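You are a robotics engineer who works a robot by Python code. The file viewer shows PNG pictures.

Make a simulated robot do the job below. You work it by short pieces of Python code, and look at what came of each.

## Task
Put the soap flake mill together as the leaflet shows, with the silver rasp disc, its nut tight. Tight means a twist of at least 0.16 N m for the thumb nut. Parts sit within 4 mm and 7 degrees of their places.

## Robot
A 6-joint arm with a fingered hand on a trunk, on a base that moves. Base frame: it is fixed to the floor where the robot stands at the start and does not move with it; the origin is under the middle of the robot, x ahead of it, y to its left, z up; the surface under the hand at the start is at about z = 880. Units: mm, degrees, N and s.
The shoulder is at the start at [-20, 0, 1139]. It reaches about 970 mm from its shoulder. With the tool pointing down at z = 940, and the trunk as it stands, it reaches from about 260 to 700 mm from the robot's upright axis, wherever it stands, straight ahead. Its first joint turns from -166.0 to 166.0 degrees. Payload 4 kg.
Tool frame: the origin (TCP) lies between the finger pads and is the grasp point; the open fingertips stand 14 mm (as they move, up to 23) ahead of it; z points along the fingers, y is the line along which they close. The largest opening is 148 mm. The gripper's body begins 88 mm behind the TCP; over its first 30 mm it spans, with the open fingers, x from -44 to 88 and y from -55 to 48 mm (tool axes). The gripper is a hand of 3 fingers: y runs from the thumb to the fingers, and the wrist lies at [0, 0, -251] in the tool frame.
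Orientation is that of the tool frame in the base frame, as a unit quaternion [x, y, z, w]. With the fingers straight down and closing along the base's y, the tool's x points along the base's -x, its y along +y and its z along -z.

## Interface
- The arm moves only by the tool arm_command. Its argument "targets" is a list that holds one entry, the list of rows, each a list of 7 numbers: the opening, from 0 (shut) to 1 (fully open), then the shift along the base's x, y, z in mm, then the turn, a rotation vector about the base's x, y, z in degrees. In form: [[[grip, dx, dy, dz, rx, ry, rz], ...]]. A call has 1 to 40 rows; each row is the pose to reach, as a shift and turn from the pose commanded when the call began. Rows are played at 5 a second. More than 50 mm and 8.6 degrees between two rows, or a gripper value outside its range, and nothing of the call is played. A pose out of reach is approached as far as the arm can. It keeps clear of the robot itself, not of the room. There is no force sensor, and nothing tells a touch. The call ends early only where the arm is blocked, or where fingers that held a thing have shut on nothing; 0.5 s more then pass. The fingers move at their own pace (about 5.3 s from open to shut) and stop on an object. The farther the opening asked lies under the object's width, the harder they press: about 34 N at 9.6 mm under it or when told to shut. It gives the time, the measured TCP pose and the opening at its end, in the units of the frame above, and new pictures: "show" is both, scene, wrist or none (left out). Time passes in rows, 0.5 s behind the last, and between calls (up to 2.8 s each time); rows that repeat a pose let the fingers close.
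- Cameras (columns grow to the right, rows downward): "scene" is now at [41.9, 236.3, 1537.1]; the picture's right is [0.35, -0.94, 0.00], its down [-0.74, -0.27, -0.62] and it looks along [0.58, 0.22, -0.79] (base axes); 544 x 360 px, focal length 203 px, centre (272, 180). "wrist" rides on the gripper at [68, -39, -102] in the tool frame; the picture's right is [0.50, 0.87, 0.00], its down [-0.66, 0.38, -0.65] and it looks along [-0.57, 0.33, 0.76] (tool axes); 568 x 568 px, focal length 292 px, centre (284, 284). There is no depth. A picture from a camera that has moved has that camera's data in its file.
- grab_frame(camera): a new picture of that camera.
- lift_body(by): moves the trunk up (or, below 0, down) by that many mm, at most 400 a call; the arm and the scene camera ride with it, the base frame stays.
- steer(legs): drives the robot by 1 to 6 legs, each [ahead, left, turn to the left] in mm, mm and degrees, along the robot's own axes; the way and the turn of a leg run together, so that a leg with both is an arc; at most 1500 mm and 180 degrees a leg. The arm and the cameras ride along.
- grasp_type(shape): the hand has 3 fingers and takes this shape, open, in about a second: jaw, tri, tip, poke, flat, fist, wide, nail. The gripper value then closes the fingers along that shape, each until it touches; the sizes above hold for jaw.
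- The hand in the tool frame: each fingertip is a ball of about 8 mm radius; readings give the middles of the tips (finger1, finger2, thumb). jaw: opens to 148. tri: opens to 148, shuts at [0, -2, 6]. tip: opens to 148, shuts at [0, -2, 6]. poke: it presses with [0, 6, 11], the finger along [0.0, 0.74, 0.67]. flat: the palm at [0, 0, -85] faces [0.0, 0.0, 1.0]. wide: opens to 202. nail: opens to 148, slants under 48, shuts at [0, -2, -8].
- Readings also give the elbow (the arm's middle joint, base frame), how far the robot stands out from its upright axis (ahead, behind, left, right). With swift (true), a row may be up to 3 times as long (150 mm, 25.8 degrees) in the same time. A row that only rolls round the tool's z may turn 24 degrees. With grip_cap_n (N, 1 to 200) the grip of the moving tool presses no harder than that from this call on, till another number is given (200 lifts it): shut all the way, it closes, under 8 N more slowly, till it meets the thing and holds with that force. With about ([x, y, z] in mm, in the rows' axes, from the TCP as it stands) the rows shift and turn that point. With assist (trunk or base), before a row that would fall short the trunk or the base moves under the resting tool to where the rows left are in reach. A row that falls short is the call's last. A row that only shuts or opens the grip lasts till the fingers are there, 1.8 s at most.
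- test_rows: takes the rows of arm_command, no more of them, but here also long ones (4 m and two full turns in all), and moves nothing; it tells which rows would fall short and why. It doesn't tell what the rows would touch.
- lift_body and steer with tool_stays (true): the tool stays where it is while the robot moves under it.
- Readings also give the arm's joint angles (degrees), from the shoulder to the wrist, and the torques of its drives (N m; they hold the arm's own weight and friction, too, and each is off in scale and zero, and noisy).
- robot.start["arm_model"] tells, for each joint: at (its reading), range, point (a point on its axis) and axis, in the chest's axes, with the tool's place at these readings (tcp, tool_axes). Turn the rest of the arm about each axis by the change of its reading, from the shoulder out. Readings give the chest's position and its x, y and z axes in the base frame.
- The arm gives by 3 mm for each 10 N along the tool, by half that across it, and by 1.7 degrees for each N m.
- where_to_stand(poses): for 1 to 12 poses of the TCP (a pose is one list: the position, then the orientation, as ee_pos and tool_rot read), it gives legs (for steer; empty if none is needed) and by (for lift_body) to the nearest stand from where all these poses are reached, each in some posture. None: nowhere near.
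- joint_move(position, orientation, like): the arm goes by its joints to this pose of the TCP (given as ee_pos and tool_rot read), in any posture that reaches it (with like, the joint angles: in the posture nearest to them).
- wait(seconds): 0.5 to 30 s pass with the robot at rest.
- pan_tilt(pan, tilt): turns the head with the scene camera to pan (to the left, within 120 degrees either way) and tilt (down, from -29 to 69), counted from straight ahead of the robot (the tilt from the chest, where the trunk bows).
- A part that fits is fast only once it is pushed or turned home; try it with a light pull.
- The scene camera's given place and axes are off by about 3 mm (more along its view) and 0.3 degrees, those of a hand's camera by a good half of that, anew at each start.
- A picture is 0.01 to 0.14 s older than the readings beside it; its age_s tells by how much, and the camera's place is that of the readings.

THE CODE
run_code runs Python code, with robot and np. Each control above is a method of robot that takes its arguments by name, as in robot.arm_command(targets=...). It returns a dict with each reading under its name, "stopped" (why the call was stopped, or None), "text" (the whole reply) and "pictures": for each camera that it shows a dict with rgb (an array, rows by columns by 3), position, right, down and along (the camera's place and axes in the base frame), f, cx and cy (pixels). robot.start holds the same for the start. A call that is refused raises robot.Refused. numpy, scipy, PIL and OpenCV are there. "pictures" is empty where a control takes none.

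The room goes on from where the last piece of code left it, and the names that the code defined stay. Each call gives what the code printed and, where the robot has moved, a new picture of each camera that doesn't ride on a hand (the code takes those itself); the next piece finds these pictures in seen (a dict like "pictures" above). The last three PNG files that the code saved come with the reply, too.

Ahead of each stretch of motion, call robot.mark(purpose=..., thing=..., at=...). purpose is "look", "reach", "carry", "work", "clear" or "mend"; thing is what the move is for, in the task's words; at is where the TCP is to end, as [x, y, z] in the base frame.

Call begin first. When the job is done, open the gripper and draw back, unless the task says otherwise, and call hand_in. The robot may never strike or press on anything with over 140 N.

Request:
begin()

```text
The code runs in /workdir/runs/start0.
time_s: 0.0
ee_pos: [331.8, 97.4, 1113.9]
tool_rot: [0.0, 1.0, 0.0, 0.001]
grip_width: 148.0
shape: jaw
fingertips: [[70.6, 40.6, 5.1], [-71.0, 40.8, 5.5], [0.2, -81.8, 6.1]]
joint angles: [-16.7, -4.6, 0.0, 119.5, -2.3, 58.6, -72.2]
joint torques: [-0.57, -10.85, -0.36, -7.24, 0.04, -0.09, -0.14]
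elbow: [28.4, 4.6, 1515.6]
trunk travel left (down, up): [-287.0, 30.0]
robot x, y, heading: [-0.6, -3.1, 0.2]
stands out: [414.0, 268.0, 364.0, 260.0]
chest position: [-50.5, -0.0, 1142.4]
chest axes: [[0.993, 0.0, -0.1178], [0.0, 1.0, 0.0], [0.1178, 0.0, 0.993]]
head pan, tilt: [20.5, 51.8]
at 0 s; pictures: scene
```

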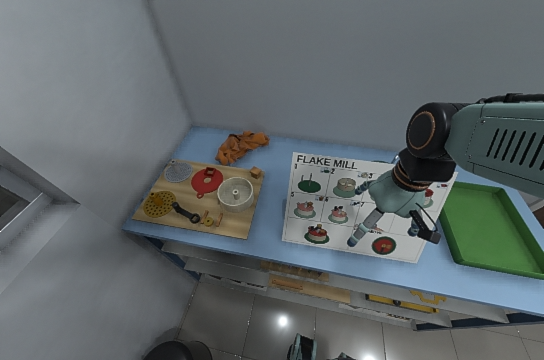

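```python
from PIL import Image
import cv2, json
print({k:v for k,v in robot.start.items() if k not in('pictures','text')})
s=robot.grab_frame(camera='scene'); w=robot.grab_frame(camera='wrist')
print(s.keys()); print(s['text'])
S=s['pictures']['scene']; W=w['pictures']['wrist']
print({k:v for k,v in S.items() if k!='rgb'}); print({k:v for k,v in W.items() if k!='rgb'})
def save(p,name,box=None,sc=2):
    im=Image.fromarray(np.asarray(p['rgb']).astype(np.uint8))
    if box: im=im.crop(box)
    im=im.resize((int(im.width*sc),int(im.height*sc)),Image.LANCZOS); im.save(name)
save(S,'a.png',(120,120,290,260),6)
save(S,'b.png',(270,130,470,280),6)
save(W,'c.png',None,2)
```

```text
{'stopped': None, 'time_s': 0.0, 'ee_pos': [331.8, 97.4, 1113.9], 'tool_rot': [0.0, 1.0, 0.0, 0.001], 'grip_width': 148.0, 'shape': 'jaw', 'fingertips': [[70.6, 40.6, 5.1], [-71.0, 40.8, 5.5], [0.2, -81.8, 6.1]], 'joint angles': [-16.7, -4.6, 0.0, 119.5, -2.3, 58.6, -72.2], 'joint torques': [-0.57, -10.85, -0.36, -7.24, 0.04, -0.09, -0.14], 'elbow': [28.4, 4.6, 1515.6], 'trunk travel left (down, up)': [-287.0, 30.0], 'robot x, y, heading': [-0.6, -3.1, 0.2], 'stands out': [414.0, 268.0, 364.0, 260.0], 'chest position': [-50.5, -0.0, 1142.4], 'chest axes': [[0.993, 0.0, -0.1178], [0.0, 1.0, 0.0], [0.1178, 0.0, 0.993]], 'head pan, tilt': [20.5, 51.8], 'arm_model': {'at': [-16.72, -4.63, 0.0, 119.53, -2.27, 58.64, -72.21], 'range': [[-164.0, 164.0], [-84.0, 118.0], [0.0, 0.0], [2.0, 147.0], [-164.0, 164.0], [-115.0, 115.0], [-172.0, 172.0]], 'point': [[30.0, 0.0, -167.5], [30.0, 0.0, 0.0], [21.3, -2.6, 112.0], [37.4, 2.2, 376.2], [148.8, 35.7, 364.2], [352.9, 97.0, 265.2], [361.2, 97.0, 195.7]], 'axis': [[0.0, 0.0, -1.0], [-0.2877, 0.9577, 0.0], [0.0, 0.0, 0.0], [-0.2877, 0.9577, 0.0], [0.8687, 0.2609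, -0.4211], [-0.3035, 0.9522, -0.036], [0.1178, 0.0, -0.993]], 'slides': [False, False, False, False, False, False, False], 'tcp': [382.5, 97.0, 16.3], 'tool_axes': [[-0.993, 0.0, -0.1178], [0.0, 1.0, 0.0], [0.1178, 0.0, -0.993]]}}
dict_keys(['stopped', 'text', 'taken', 'pictures'])
taken
{'position': array([  41.9,  236.3, 1537.1]), 'right': array([ 0.3497, -0.9369,  0.    ]), 'down': array([-0.7361, -0.2748, -0.6185]), 'along': array([ 0.5795,  0.2163, -0.7857]), 'f': 203.2, 'cx': 272.0, 'cy': 180.0, 'age_s': 0.052}
{'position': array([ 264.9,   56.9, 1217.1]), 'right': array([-5.004e-01,  8.657e-01,  3.000e-04]), 'down': array([0.6546, 0.3782, 0.6546]), 'along': array([ 0.5666,  0.3277, -0.756 ]), 'f': 291.8, 'cx': 284.0, 'cy': 284.0, 'age_s': 0.055}
at 0 s; pictures: a.png, b.png, c.png
```

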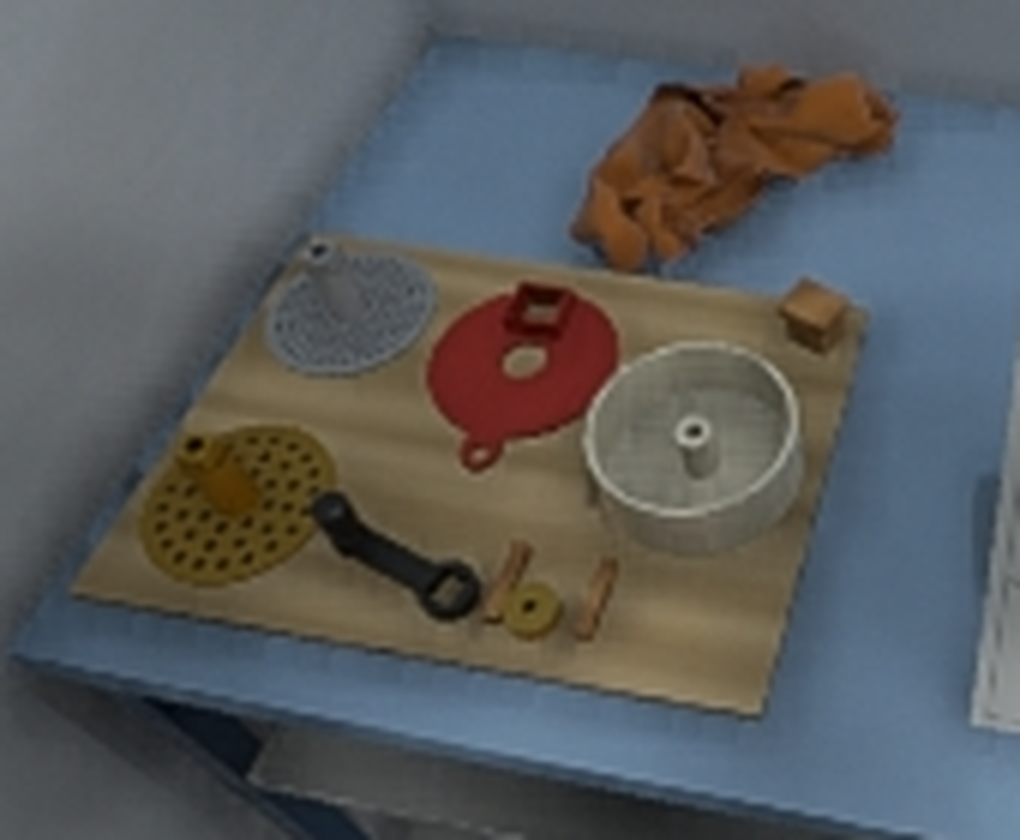

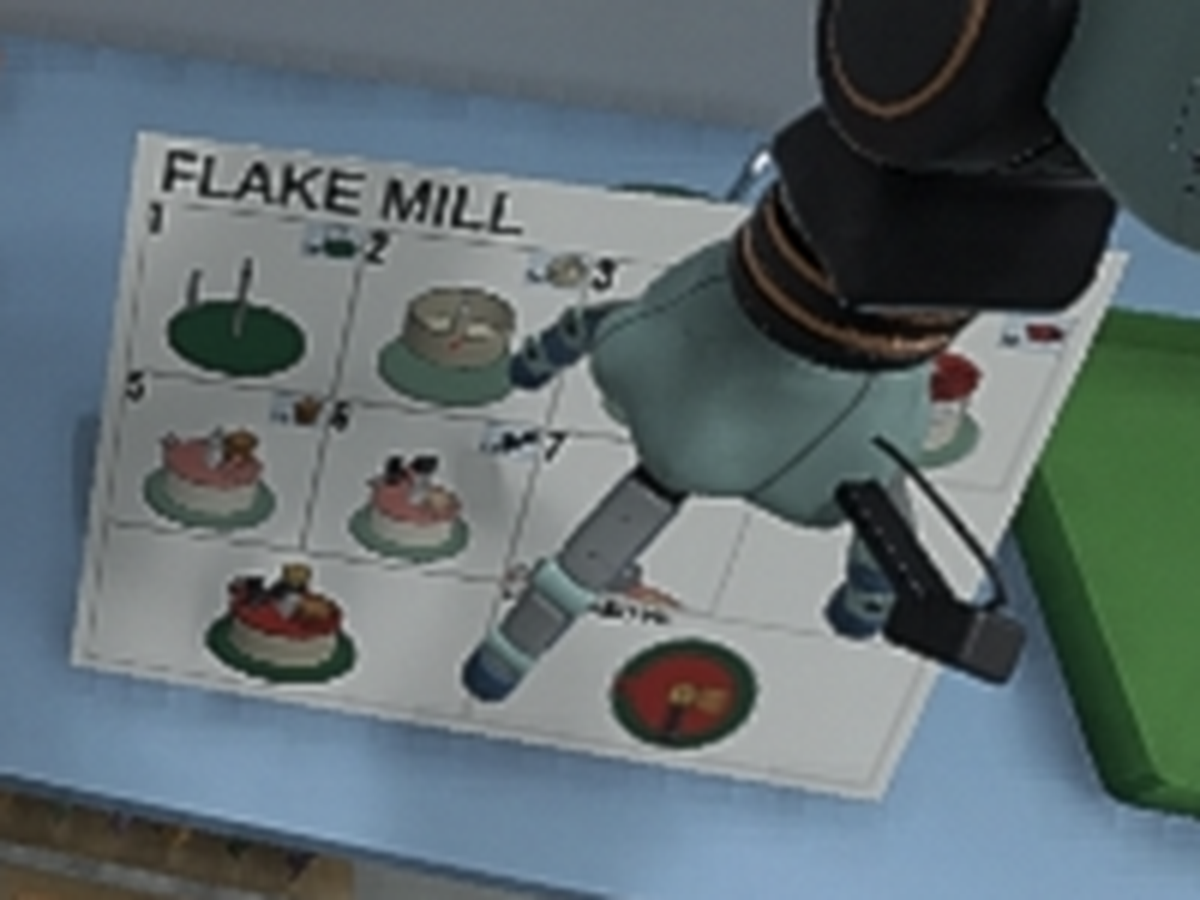

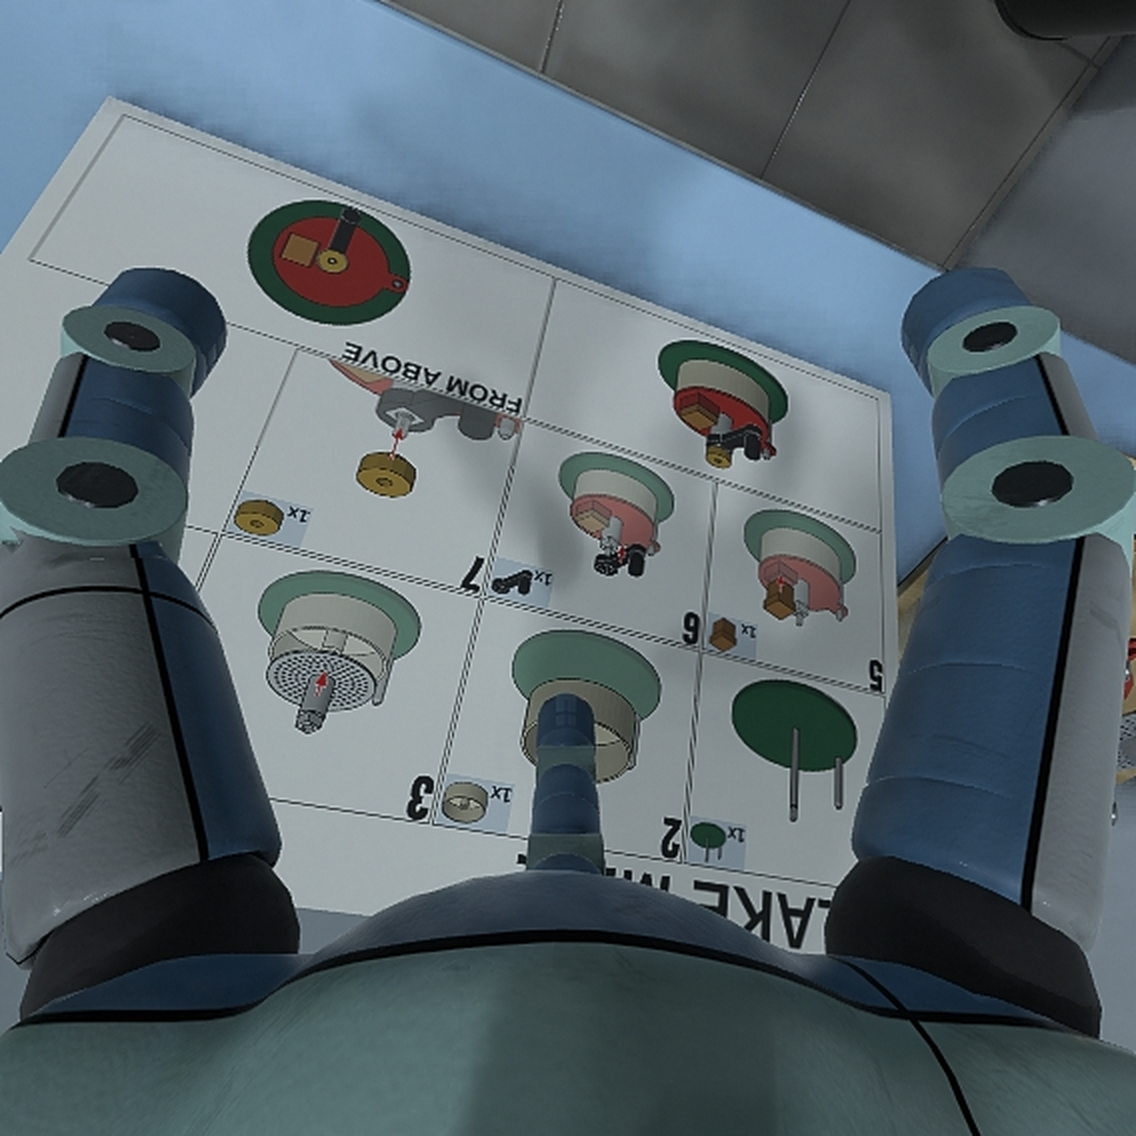

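```python
def avg(cam,n=6):
    ps=[robot.grab_frame(camera=cam)['pictures'][cam] for _ in range(n)]
    p=dict(ps[-1]); p['rgb']=np.mean([q['rgb'].astype(float) for q in ps],axis=0)
    return p
W=avg('wrist'); S=avg('scene')
W0=W; S0=S
im=Image.fromarray(W['rgb'].astype(np.uint8)).rotate(180)
im.crop((110,130,320,410)).resize((1050,1400),Image.LANCZOS).save('a.png')
im.crop((280,140,490,480)).resize((945,1530),Image.LANCZOS).save('b.png')
save(S,'c.png',None,3)
```

```text
at 0 s; pictures: a.png, b.png, c.png
```

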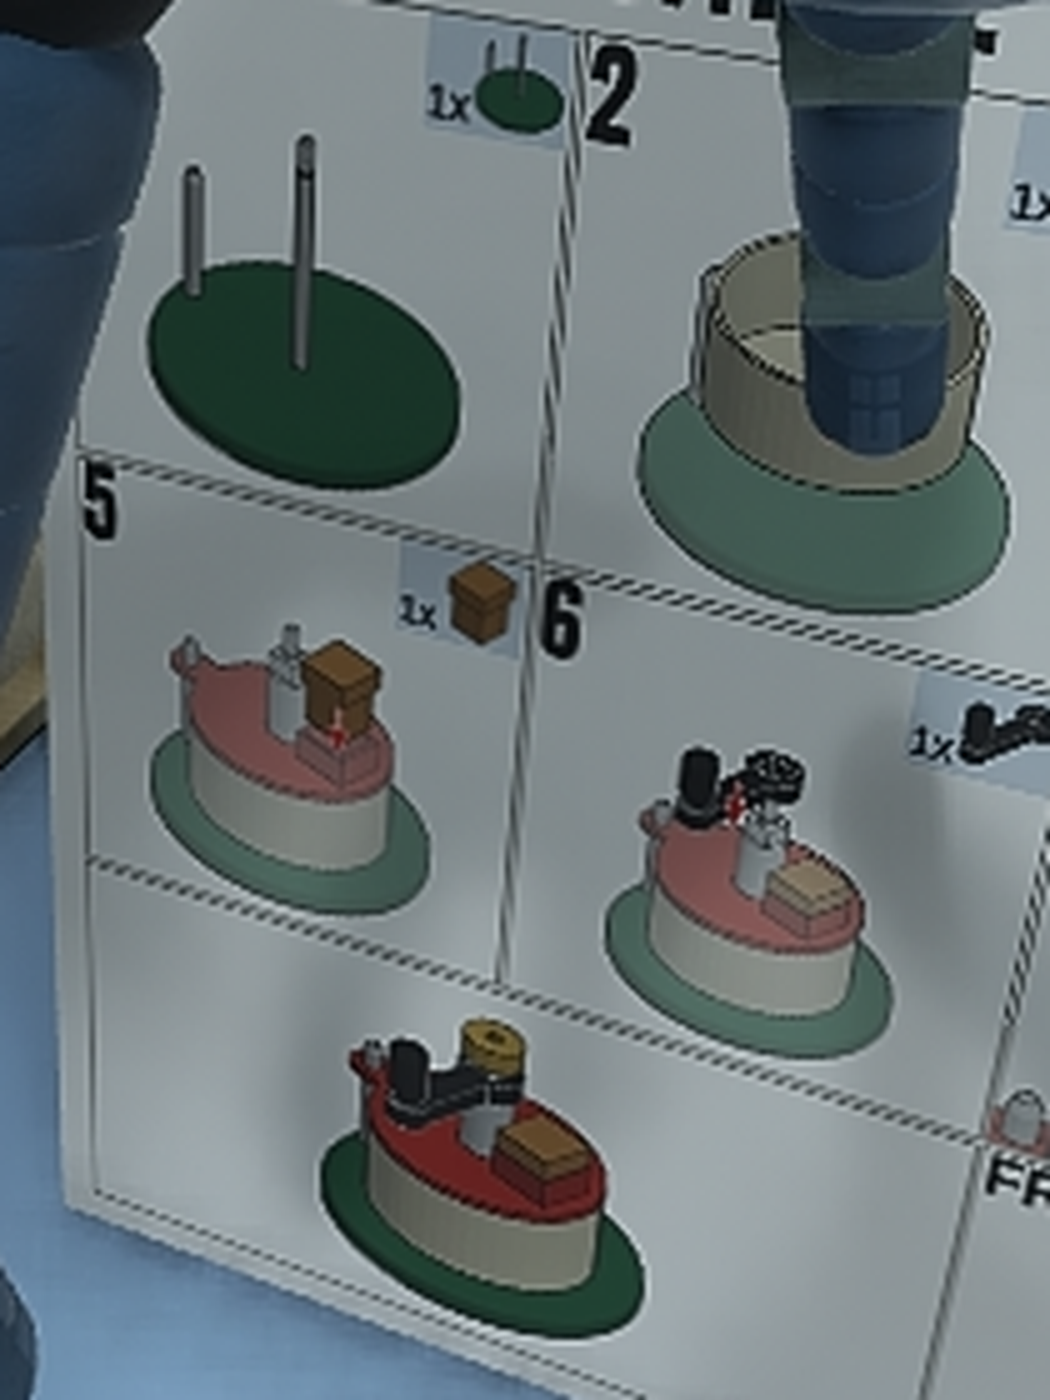

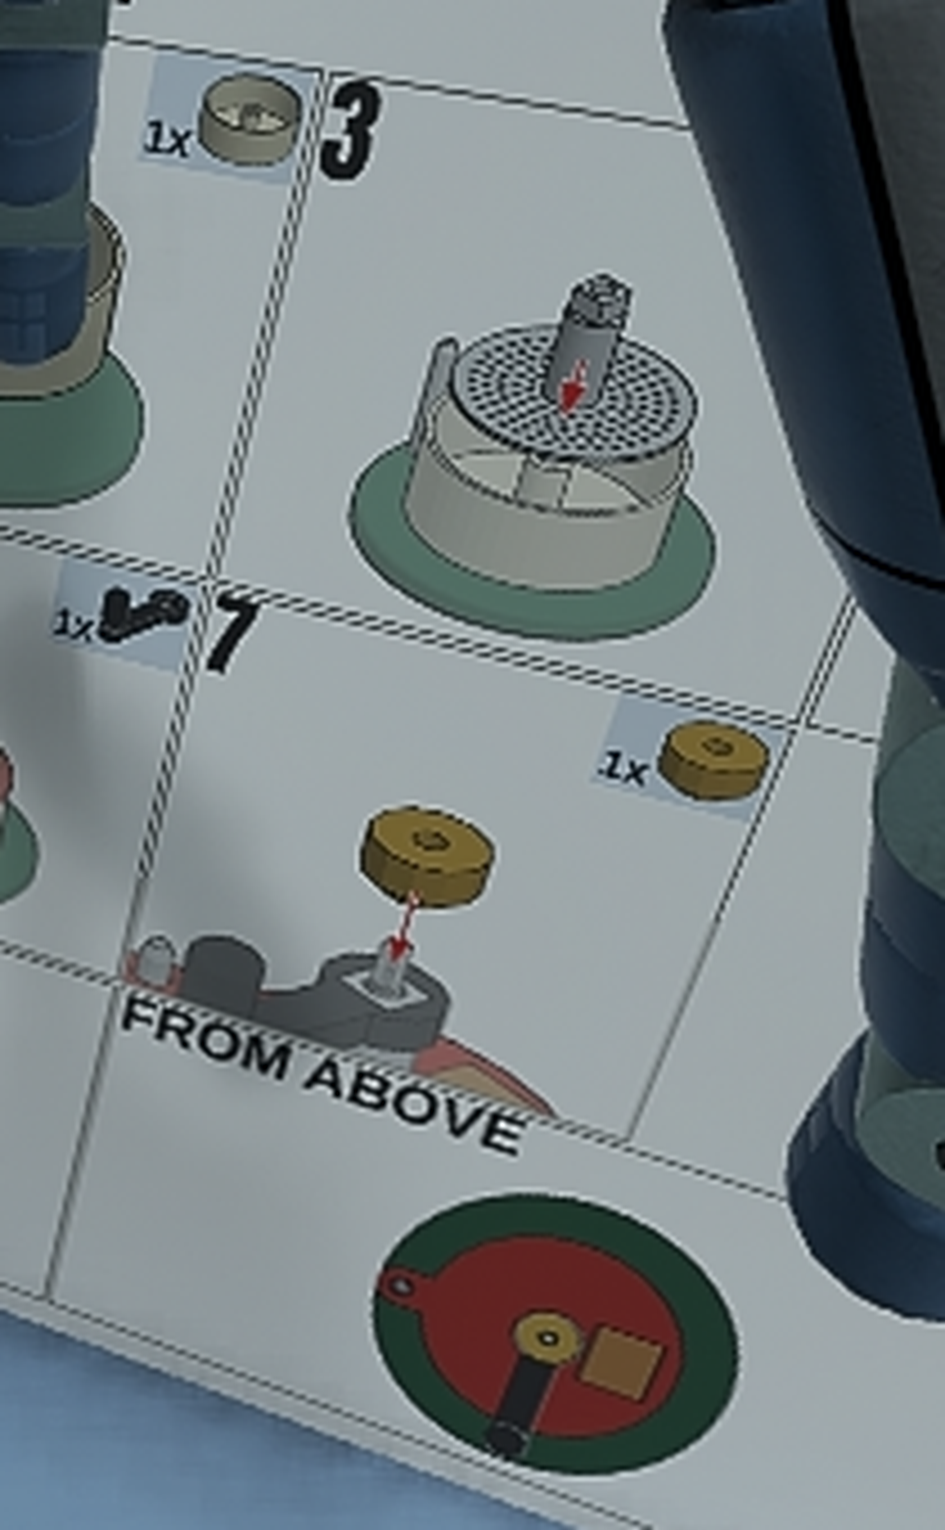

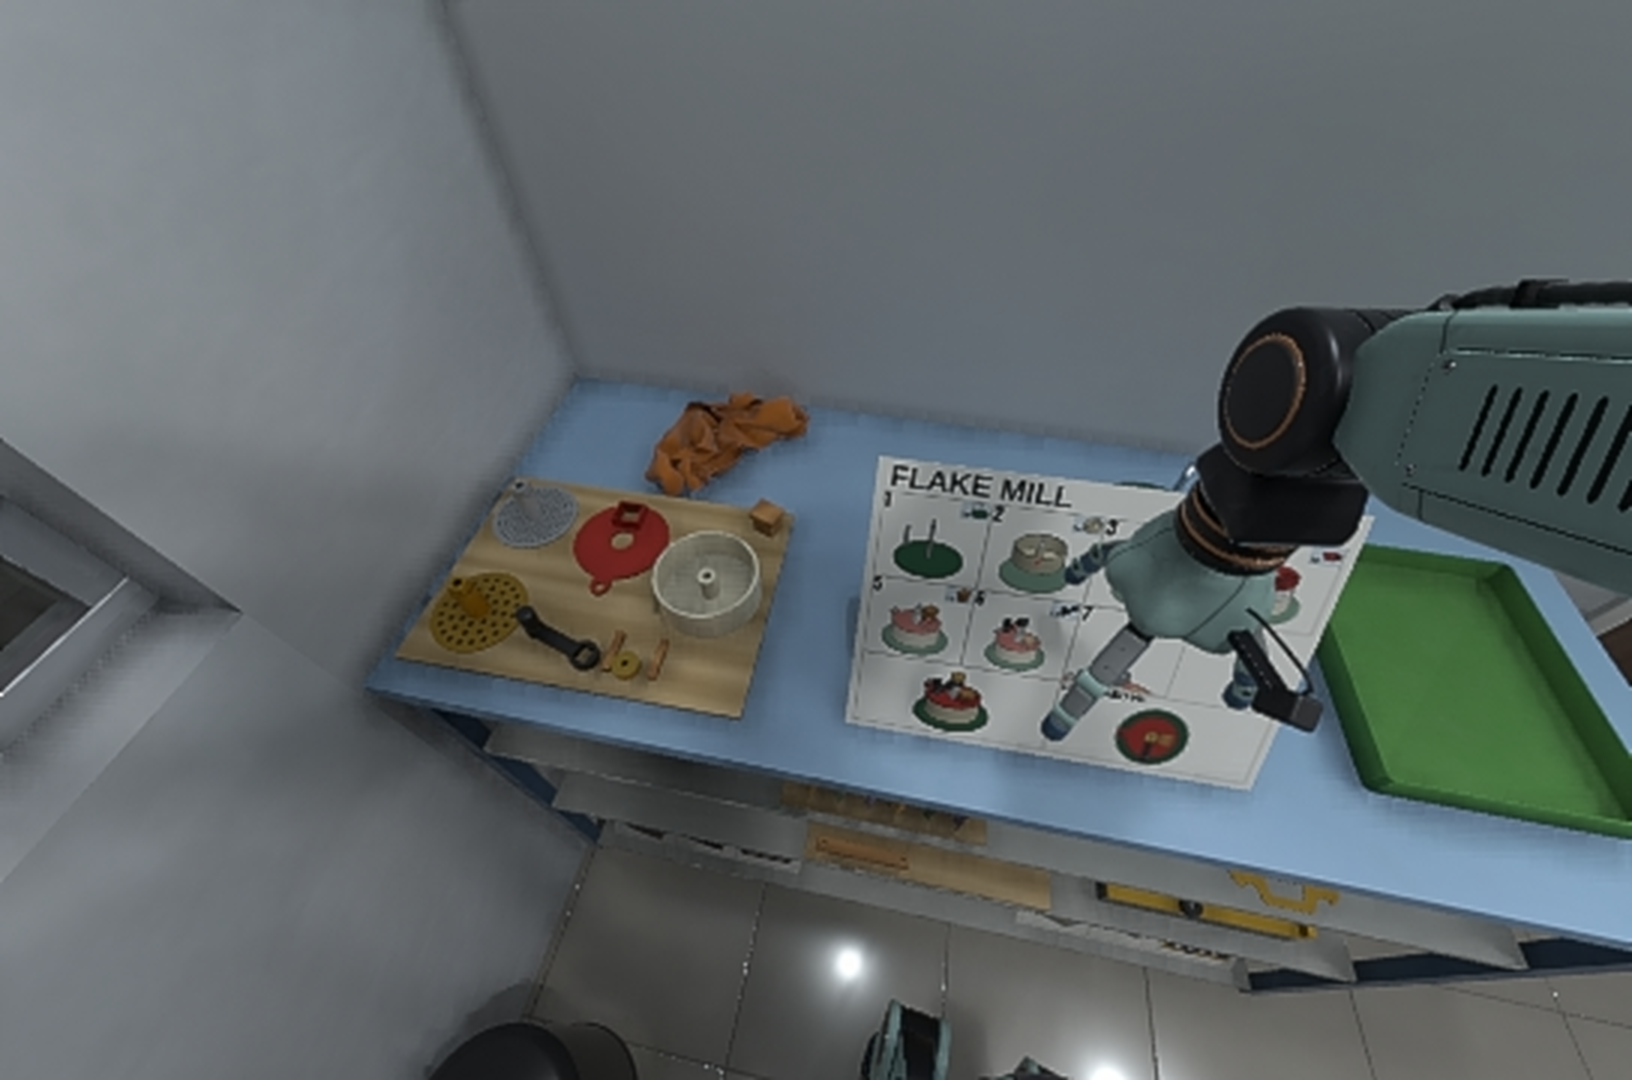

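```python
from scipy.spatial.transform import Rotation as Rot
np.set_printoptions(precision=1,suppress=True)
def ray(p,u,v):
    d=np.array(p['along'])+np.array(p['right'])*(u-p['cx'])/p['f']+np.array(p['down'])*(v-p['cy'])/p['f']
    return np.array(p['position'],float),d/np.linalg.norm(d)
def onz(p,u,v,z):
    o,d=ray(p,u,v); return o+d*(z-o[2])/d[2]
def proj(p,X):
    d=np.asarray(X,float)-np.array(p['position']); zz=d@np.array(p['along'])
    return np.stack([p['cx']+p['f']*(d@np.array(p['right']))/zz,p['cy']+p['f']*(d@np.array(p['down']))/zz],-1)
def tri(*obs):
    A=np.zeros((3,3));b=np.zeros(3);R=[]
    for p,u,v in obs:
        o,d=ray(p,u,v);M=np.eye(3)-np.outer(d,d);A+=M;b+=M@o;R.append((o,M))
    X=np.linalg.solve(A,b); return X,[float(np.linalg.norm(M@(X-o)).round(1)) for o,M in R]
print('leaflet bottom right',tri((S,1251/3,788/3),(W,110/2,97/2)))
print('leaflet bottom left',tri((S,846/3,721/3),(W,890/2,393/2)))
print('panel1 spindle foot',tri((S,929/3,556/3),(W,796/2,730/2)))
print('panel2 icon',tri((S,1094/3,525/3),(W,464/2,803/2)))
for n,(u,v) in dict(tFL=(366,686),tBL=(578,378),tF2=(1620,945),tB2=(1190,455),bFL=(397,657),bFR=(741,717),bBR=(794,515),bBL=(513,477),silver=(535,517),gold=(478,612),lid=(622,542),bowl=(708,595),nut=(626,665),crank=(584,655),push=(768,525),tray=(1372,790),basefar=(1140,483)).items():
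    print(n,onz(S,u/3,v/3,880))
```

```text
leaflet bottom right (array([ 379.2, -120.2,  876.2]), [2.5, 2.5])
leaflet bottom left (array([296.6, 296.2, 886.9]), [1.1, 1.1])
panel1 spindle foot (array([ 408.1,  257. , 1067.9]), [0.4, 0.4])
panel2 icon (array([ 456.5,  124.6, 1114.7]), [0.3, 0.3])
tFL [144.  828.8 880. ]
tBL [717.2 929.1 880. ]
tF2 [ 344.8 -423.7  880. ]
tB2 [884.3 -64.5 880. ]
bFL [185.7 823.  880. ]
bFR [261.6 407.7 880. ]
bBR [557.9 462.2 880. ]
bBL [480.5 883.  880. ]
silver [426.4 803.9 880. ]
gold [270.4 774.5 880. ]
lid [430.5 664.7 880. ]
bowl [394.2 515.5 880. ]
nut [272.  561.8 880. ]
crank [265.9 615.7 880. ]
push [528.1 489.5 880. ]
tray [ 419.1 -238.4  880. ]
basefar [795.    5.2 880. ]
at 0 s; pictures: none, as the robot has not moved
```

```python
pts=np.array([[379.2,-120.2,880],[296.6,296.2,886.9],[408.1,257,1067.9],[456.5,124.6,1114.7]])
c=pts.mean(0);u,s_,vt=np.linalg.svd(pts-c);n=vt[2];print(n*100,s_)
def onplane(p,u,v,c,n):
    o,d=ray(p,u,v);return o+d*((c-o)@n)/(d@n)
for nme,(u,v) in dict(TL=(880,456),TR=(1374,517),BL=(846,721),BR=(1251,788)).items(): print(nme,onplane(S,u/3,v/3,c,n))
save(S,'a.png',(355,140,425,180),16)
save(S,'b.png',(125,150,275,250),9)
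```

```text
[-86.2 -17.5  47.6] [334.7 227.7   2.9]
TL [ 438.   322.3 1150.5]
TR [ 518.6  -88.  1145.2]
BL [296.4 295.9 884.6]
BR [ 378.1 -121.8  878.5]
at 0 s; pictures: a.png, b.png
```

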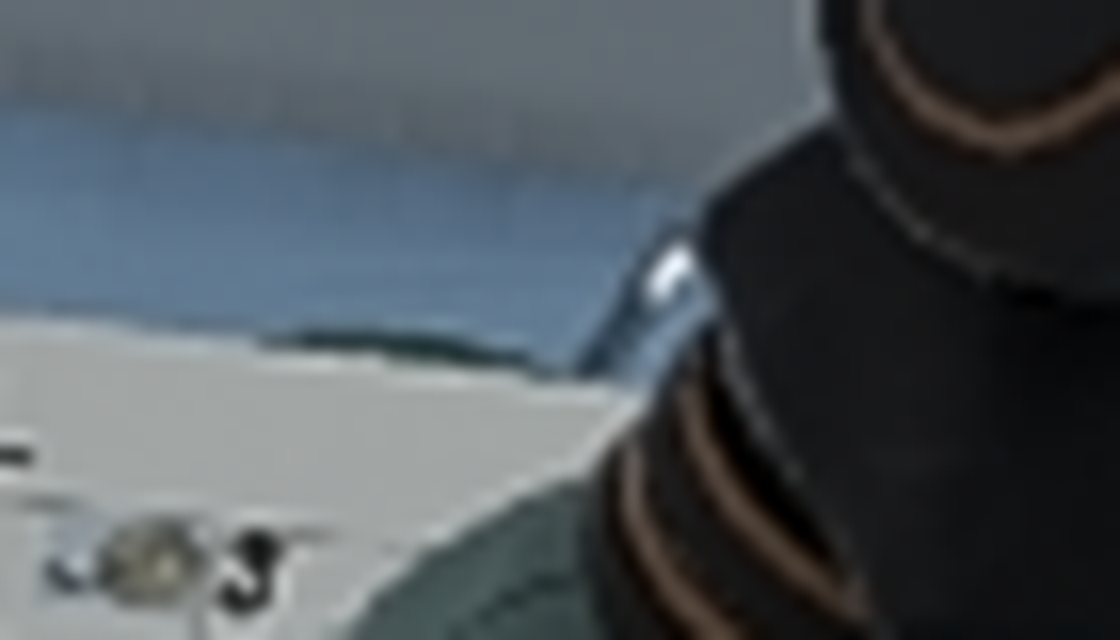

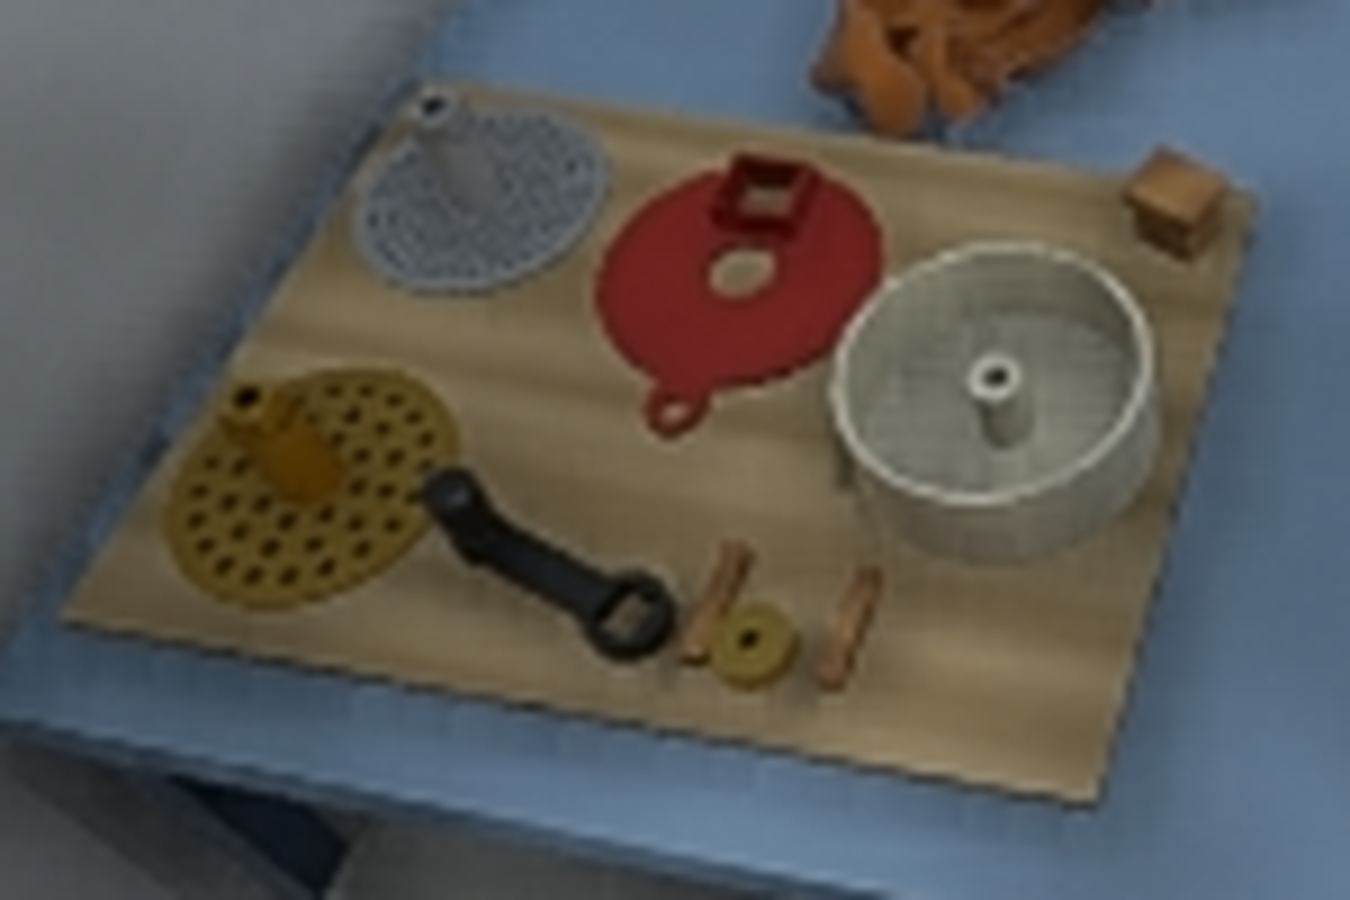

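```python
for z in (980,1000,1020,1040): print(z,onz(S,397.6,154.6,z))
for z in (0,100,200,300): print('wheel',z,onz(S,903/3,1003/3,z),onz(S,1030/3,1060/3,z))
print('floor line',onz(S,1245/3,990/3,0),onz(S,600/3,845/3,0),'bin',onz(S,530/3,1025/3,400))
Q=[0,1,0,0]
for poses in ([[705,-10,940]+Q,[705,-10,1100]+Q],[[705,-10,940]+Q,[705,-10,1100]+Q,[394,515,930]+Q],[[705,-10,940]+Q,[705,-10,1100]+Q,[426,804,930]+Q],[[426,804,930]+Q]):
    r=robot.where_to_stand(poses=poses); print(r['text'])
```

```text
980 [740. -22. 980.]
1000 [ 714.9  -12.7 1000. ]
1020 [ 689.9   -3.5 1020. ]
1040 [ 664.8    5.8 1040. ]
wheel 0 [128.   81.9   0. ] [ 128.9 -169.8    0. ]
wheel 100 [122.4  91.9 100. ] [ 123.3 -143.4  100. ]
wheel 200 [116.8 102.  200. ] [ 117.6 -117.   200. ]
wheel 300 [111.2 112.  300. ] [111.9 -90.6 300. ]
floor line [ 391.1 -562.9    0. ] [164.4 812.9   0. ] bin [-109.6  625.4  400. ]
legs: None
by: None
legs: None
by: None
legs: None
by: None
legs: None
by: None
at 0 s; pictures: scene
```

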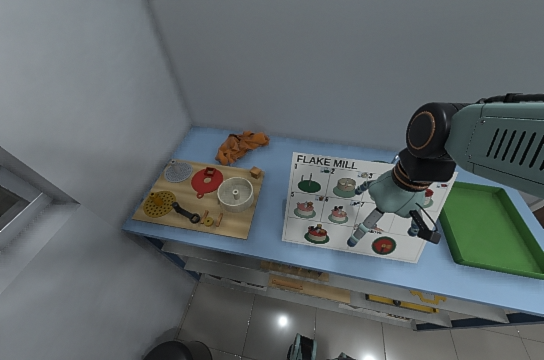

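```python
print(robot.where_to_stand(poses=[[331.8,97.4,1113.9,0,1,0,0]])['text'])
for p in ([705,-10,940],[705,-10,1100],[394,515,930],[426,804,930],[600,-10,1250],[272,562,900]):
    print(p,robot.where_to_stand(poses=[p+Q])['text'].replace('\n',' '))
    d=np.array(p)-[331.8,97.4,1113.9]
    r=robot.test_rows(targets=[[[1,*d,0,0,0]]]); print('   ',r['text'])
```

```text
legs: []
by: 0.0
[705, -10, 940] legs: None by: None
    would fall short: row 1 (row 1: the arm is stretched; short by 3.0 mm and 0.0 degrees; no clear posture reaches the last pose from here; it does with the base 100.0 mm ahead and 0.0 to the left; it does with the tool turned by [0.0, -15.0, 0.0] degrees about the base axes; with assist the robot looks for a place from which the rows are in reach)
fingertips at the last pose, as now bent (base frame): [[634.0, 31.0, 934.0], [776.0, 31.0, 934.0], [705.0, -92.0, 934.0]]
[705, -10, 1100] legs: None by: None
    would fall short: row 1 (row 1: the arm is stretched; short by 34.0 mm and 0.0 degrees; no clear posture reaches the last pose from here; it does with the base 100.0 mm ahead and 0.0 to the left; it does with the tool turned by [21.0, -21.0, 0.0] degrees about the base axes; with assist the robot looks for a place from which the rows are in reach)
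fingertips at the last pose, as now bent (base frame): [[634.0, 31.0, 1094.0], [776.0, 31.0, 1094.0], [705.0, -92.0, 1094.0]]
[394, 515, 930] legs: [[0.0, 75.0, 0.0]] by: 0.0
    every row is in reach
fingertips at the last pose, as now bent (base frame): [[323.0, 556.0, 924.0], [465.0, 556.0, 924.0], [394.0, 433.0, 924.0]]
[426, 804, 930] legs: None by: None
    would fall short: row 1 (row 1: the arm is stretched; short by 228.0 mm and 0.0 degrees; no clear posture reaches the last pose from here; it does with the base 212.0 mm ahead and 212.0 to the left; with assist the robot looks for a place from which the rows are in reach)
fingertips at the last pose, as now bent (base frame): [[355.0, 845.0, 924.0], [497.0, 845.0, 924.0], [426.0, 722.0, 924.0]]
[600, -10, 1250] legs: None by: None
    every row is in reach
fingertips at the last pose, as now bent (base frame): [[529.0, 31.0, 1244.0], [671.0, 31.0, 1244.0], [600.0, -92.0, 1244.0]]
[272, 562, 900] legs: [[0.0, 75.0, 0.0]] by: 0.0
    every row is in reach
fingertips at the last pose, as now bent (base frame): [[201.0, 603.0, 894.0], [343.0, 603.0, 894.0], [272.0, 480.0, 894.0]]
at 0 s; pictures: scene
```

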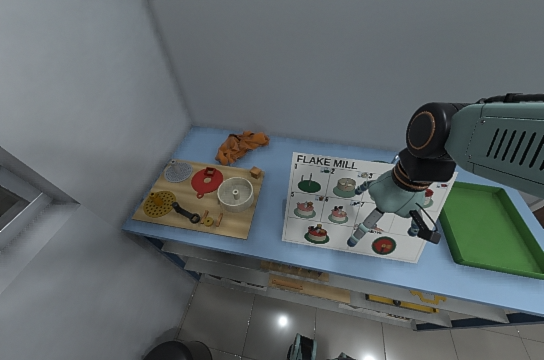

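```python
robot.mark(purpose='look',thing='floor room beside the table',at=[331.8,97.4,1113.9])
r=robot.pan_tilt(pan=20.5,tilt=66); print(r['text'])
S1=avg('scene'); save(S1,'a.png',None,3)
```

```text
time_s: 1.2
ee_pos: [331.8, 97.4, 1113.9]
tool_rot: [0.0, 1.0, 0.0, 0.001]
grip_width: 148.0
shape: jaw
fingertips: [[70.6, 40.6, 5.1], [-71.0, 40.8, 5.5], [0.2, -81.8, 6.1]]
joint angles: [-16.7, -4.6, 0.0, 119.5, -2.3, 58.6, -72.2]
joint torques: [-0.61, -10.67, -0.57, -7.11, 0.05, -0.09, -0.13]
elbow: [28.4, 4.6, 1515.6]
trunk travel left (down, up): [-287.0, 30.0]
robot x, y, heading: [-0.6, -3.1, 0.2]
stands out: [414.0, 268.0, 363.0, 260.0]
chest position: [-50.5, -0.0, 1142.4]
chest axes: [[0.993, 0.0, -0.1178], [0.0, 1.0, 0.0], [0.1178, 0.0, 0.993]]
head pan, tilt: [20.5, 66.0]
at 1 s; pictures: scene, a.png
```

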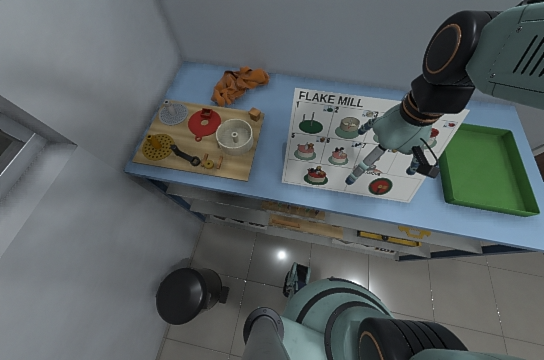

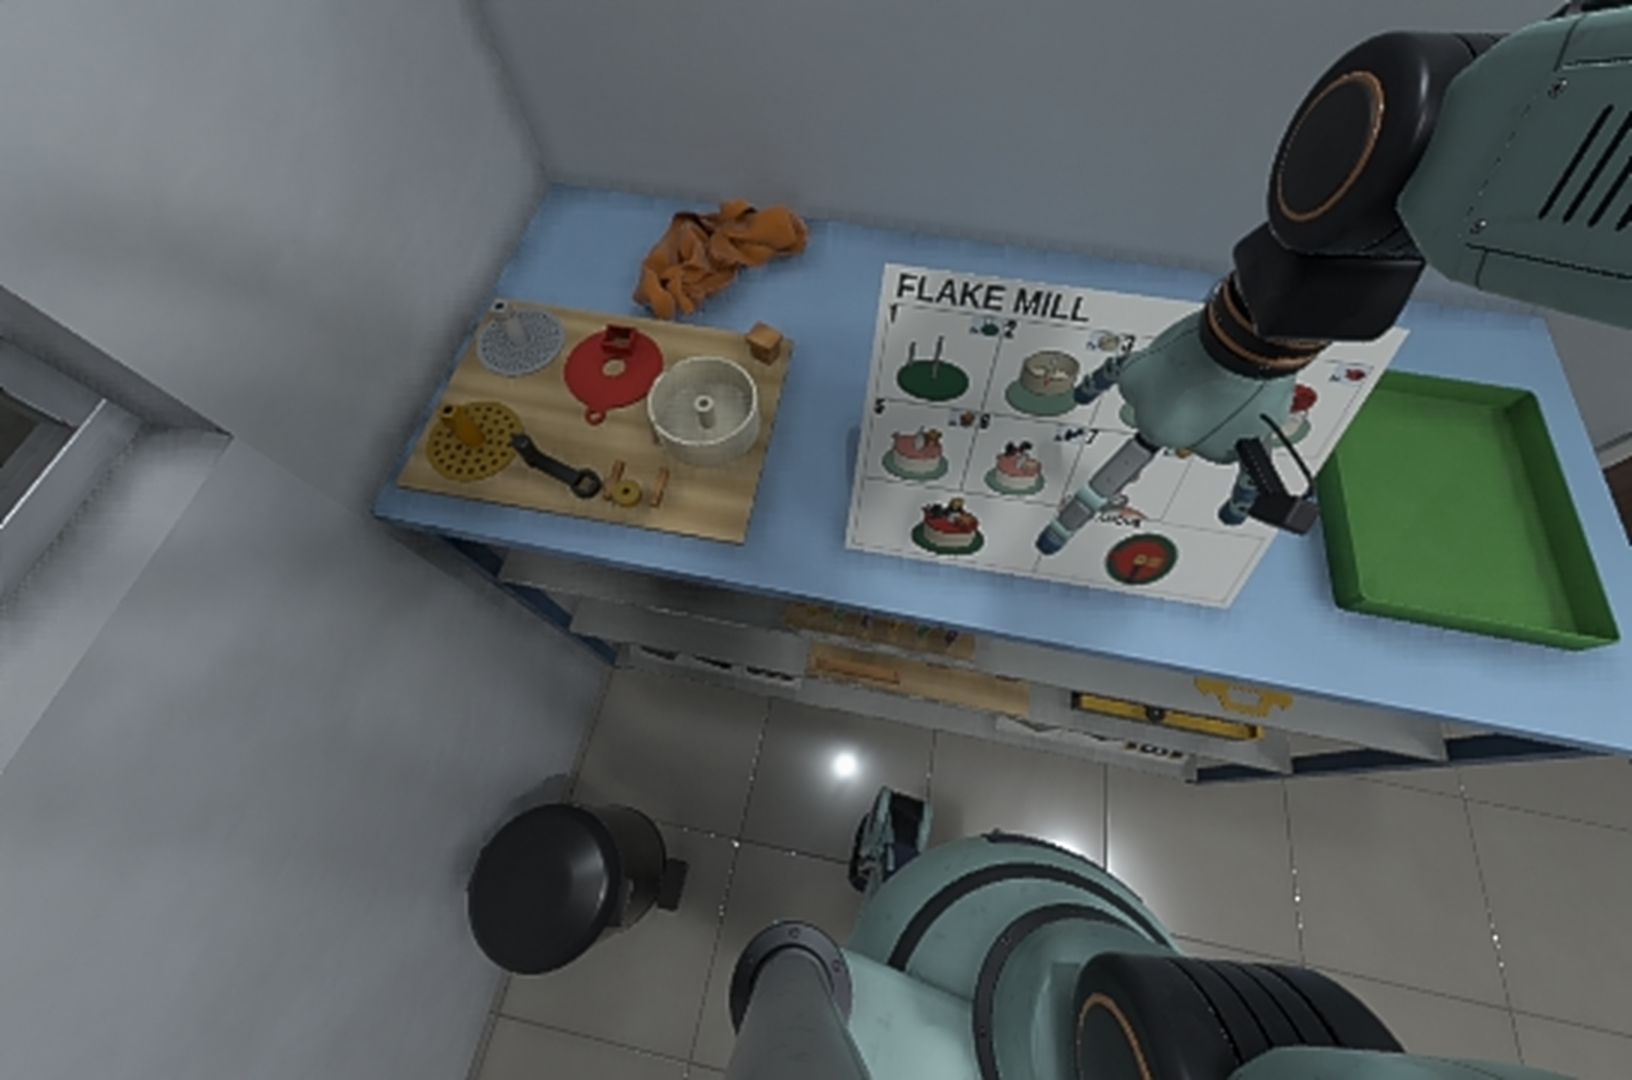

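```python
print(S1['position'])
for z in (600,700,800,900): print(z,[onz(S1,u/3,v/3,z) for u,v in ((870,900),(930,850),(1000,830),(1080,855),(1140,905),(1178,952))])
print('foot',[onz(S1,u/3,v/3,30) for u,v in ((885,787),(930,800),(852,880))])
print('pedal',onz(S1,686/3,865/3,20),onz(S1,676/3,908/3,20),'bin bottom',onz(S1,665/3,860/3,0))
print('edge',[onz(S1,u/3,v/3,880) for u,v in ((373,512),(1000,633),(1630,753))])
print('floor',[onz(S1,u/3,v/3,0) for u,v in ((615,665),(1195,783))])
save(S1,'a.png',(250,245,420,360),8)
AM=robot.start['arm_model']
def fk_chest(q):
    T=np.eye(4);pts=[]
    for i in range(7):
        a=np.array(AM['axis'][i],float);p=np.array(AM['point'][i],float)
        pts.append((T@np.r_[p,1])[:3])
        if np.linalg.norm(a)<.5: continue
        R=Rot.from_rotvec(a/np.linalg.norm(a)*np.radians(q[i]-AM['at'][i])).as_matrix()
        M=np.eye(4);M[:3,:3]=R;M[:3,3]=p-R@p;T=T@M
    E=np.eye(4);E[:3,:3]=np.array(AM['tool_axes']).T;E[:3,3]=AM['tcp']
    return T@E,np.array(pts)
# finger joints from hand camera (tool frame)
Rt=Rot.from_quat([0,1,0,0.001]).as_matrix();P=np.array([331.8,97.4,1113.9])
Wt=dict(position=Rt.T@(W0['position']-P),right=Rt.T@W0['right'],down=Rt.T@W0['down'],along=Rt.T@W0['along'],f=W0['f'],cx=284,cy=284)
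print(Wt['position'],Wt['right']*1000,Wt['down']*1000,Wt['along']*1000)
for off in (8,10,12):
    print(off,[onplane(Wt,u/2,v/2,np.array([off,0,0]),np.array([1,0,0])) for u,v in ((97,484),(130,335))])
print(proj(Wt,[[0.2,-81.8,6.1],[70.6,40.6,5.1],[-71,40.8,5.5]])*2)
```

```text
[  27.1  230.8 1520.3]
600 [array([-47.2, 127.7, 600. ]), array([ 36.5,  70.3, 600. ]), array([ 93.4, -12.3, 600. ]), array([ 101.2, -120.1,  600. ]), array([  70.6, -204.2,  600. ]), array([  35.3, -257. ,  600. ])]
700 [array([-39.1, 138.9, 700. ]), array([ 35.5,  87.8, 700. ]), array([ 86.2,  14.1, 700. ]), array([ 93.2, -82. , 700. ]), array([  65.9, -156.9,  700. ]), array([  34.4, -204. ,  700. ])]
800 [array([-31. , 150.1, 800. ]), array([ 34.5, 105.2, 800. ]), array([ 79. ,  40.5, 800. ]), array([ 85.1, -43.9, 800. ]), array([  61.2, -109.7,  800. ]), array([  33.5, -151. ,  800. ])]
900 [array([-23. , 161.3, 900. ]), array([ 33.5, 122.7, 900. ]), array([ 71.8,  66.9, 900. ]), array([ 77.1,  -5.7, 900. ]), array([ 56.5, -62.4, 900. ]), array([ 32.6, -98. , 900. ])]
foot [array([129.5, 102. ,  30. ]), array([139.1,  -1.1,  30. ]), array([-71.4, 111.7,  30. ])]
pedal [-171.4  458.8   20. ] [-252.   443.9   20. ] bin bottom [-181.4  509.6    0. ]
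edge [array([146.2, 830.4, 880. ]), array([261. , 106.6, 880. ]), array([ 360.2, -509.4,  880. ])]
floor [array([165.1, 819.1,   0. ]), array([ 391.2, -571.3,    0. ])]
[  66.7  -40.5 -103.3] [500.4 865.7  -1.3] [-655.9  378.2 -653.3] [-565.1  327.7  757.1]
8 [array([  8. , -69.1, -46.1]), array([  8. , -81.4, -15.2])]
10 [array([ 10. , -68.1, -48.1]), array([ 10. , -80. , -18.2])]
12 [array([ 12. , -67.1, -50. ]), array([ 12. , -78.6, -21.2])]
[[190.4 330.5]
 [962.8 333.8]
 [572.2 724. ]]
at 1 s; pictures: a.png
```

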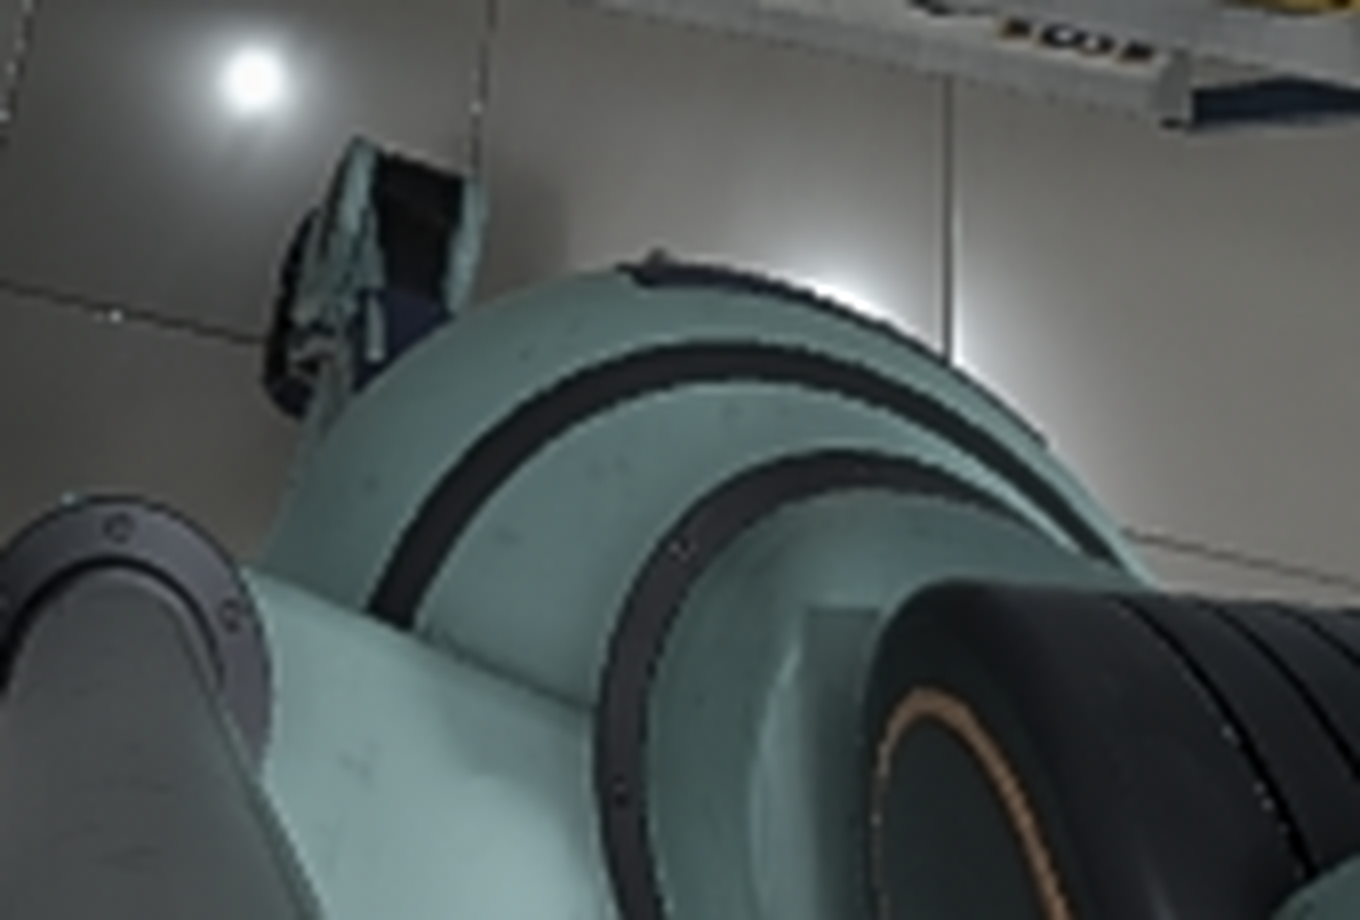

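```python
from scipy.interpolate import PchipInterpolator
R0=Rot.from_quat([0,1,0,0])
def Ry(psi): return Rot.from_euler('z',psi,degrees=True)*R0
st=dict(p=np.array([331.6,97.2,1113.7]),psi=0.0,g=1.0,tilt=np.zeros(2))
LOG=[]
def ori(r):
    D=Rot.from_quat(r['tool_rot'])*R0.inv(); M=D.as_matrix()
    return np.degrees(np.arctan2(M[1,0]-M[0,1],M[0,0]+M[1,1])),np.degrees([-M[1,2],M[0,2]])
def brief(r):
    y,t=ori(r)
    print('t',r['time_s'],'pos',r['ee_pos'],'err',np.round(np.array(r['ee_pos'])-st['p'],1),'psi %.1f'%y,'tilt',np.round(t,2).tolist(),'w',r['grip_width'],'stopped',r['stopped'])
    print('  q',r['joint angles'],'tq',r['joint torques'],'\n  tips',r['fingertips'],'chest',r['chest position'],'elbow',r['elbow'])
def Rfull(psi,tilt): return Rot.from_rotvec(np.radians([tilt[0],tilt[1],0]))*Ry(psi)
def plan(wps,v=40,w=8,hold=0,ease=True):
    # wps: list of (x,y,z,psi,width or None[,tiltx,tilty])
    K=[np.r_[st['p'],st['psi'],st['g'],st['tilt']]]
    for q in wps:
        q=list(q)+[None]*(7-len(q)); k=K[-1].copy()
        for i in range(7):
            if q[i] is not None: k[i]=q[i]/148 if i==4 else q[i]
        K.append(k)
    K=np.array(K); d=np.diff(K,axis=0)
    seg=np.maximum(np.maximum(np.linalg.norm(d[:,:3],axis=1)/v,np.sqrt(d[:,3]**2+d[:,5]**2+d[:,6]**2)/w),1e-3)
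    s=np.r_[0,np.cumsum(seg)]; F=PchipInterpolator(s,K)
    n=max(1,int(np.ceil(s[-1])))
    while True:
        t=np.arange(n+1)/n
        if ease and n>3:
            vel=np.minimum(1,np.minimum(np.arange(n)+1,n-np.arange(n))/3); t=np.r_[0,np.cumsum(vel)]/vel.sum()
        X=F(np.clip(t*s[-1],0,s[-1])); D=np.diff(X,axis=0)
        if np.linalg.norm(D[:,:3],axis=1).max()<=min(49,v*1.2) and np.sqrt(D[:,3]**2+D[:,5]**2+D[:,6]**2).max()<=w*1.05: break
        n+=1
    return np.vstack([X[1:]]+[X[-1:]]*hold)
def torows(X):
    Ri=Rfull(st['psi'],st['tilt']).inv(); out=[]
    for x in X:
        rv=np.degrees((Rfull(x[3],x[5:7])*Ri).as_rotvec())
        if abs(x[3]-st['psi'])>170 and rv[2]*(x[3]-st['psi'])<0:
            a=np.linalg.norm(rv); rv=rv/a*(a-360)
        out.append([float(np.clip(x[4],0,1))]+[float(a) for a in x[:3]-st['p']]+[float(a) for a in rv])
    return out
def play(X,quiet=False,**kw):
    global last
    for i in range(0,len(X),40):
        C=X[i:i+40]; r=robot.arm_command(targets=[torows(C)],**kw); last=r
        st.update(p=C[-1,:3].copy(),psi=float(C[-1,3]),g=float(C[-1,4]),tilt=C[-1,5:7].copy())
        LOG.append((dict(st),{k:v for k,v in r.items() if k!='pictures'}))
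        if r['stopped']:
            print('STOPPED',r['text']); raise RuntimeError('stopped')
    if not quiet: brief(r)
    return r
def go(wps,v=40,w=8,hold=0,quiet=False,ease=True,**kw): return play(plan(wps,v,w,hold,ease),quiet,**kw)
def test(wps,v=40,w=8):
    X=plan(wps,v,w); X=X[np.unique(np.linspace(0,len(X)-1,min(40,len(X))).round().astype(int))]
    print(len(X),robot.test_rows(targets=[torows(X)])['text'])
robot.mark(purpose='look',thing='mill base behind the leaflet',at=[460,-215,1225])
r=go([(350,30,1185),(460,-215,1225)])
print(r['stands out'])
W1=avg('wrist');S2=avg('scene');save(W1,'a.png',None,2);save(S2,'b.png',(270,70,490,220),6)
```

```text
t 3.8 pos [461.3, -215.8, 1225.9] err [ 1.3 -0.8  0.9] psi 0.0 tilt [0.11, 0.0] w 148.0 stopped None
  q [26.3, 16.6, 0.0, 72.6, 3.1, 84.8, -116.4] tq [-0.01, -18.55, -0.51, -7.67, -0.04, -0.15, -0.09] 
  tips [[70.6, 40.6, 5.1], [-71.0, 40.8, 5.5], [0.2, -81.8, 6.1]] chest [-50.5, -0.0, 1142.4] elbow [149.6, -61.3, 1469.0]
[543.0, 268.0, 363.0, 307.0]
at 4 s; pictures: scene, a.png, b.png
```

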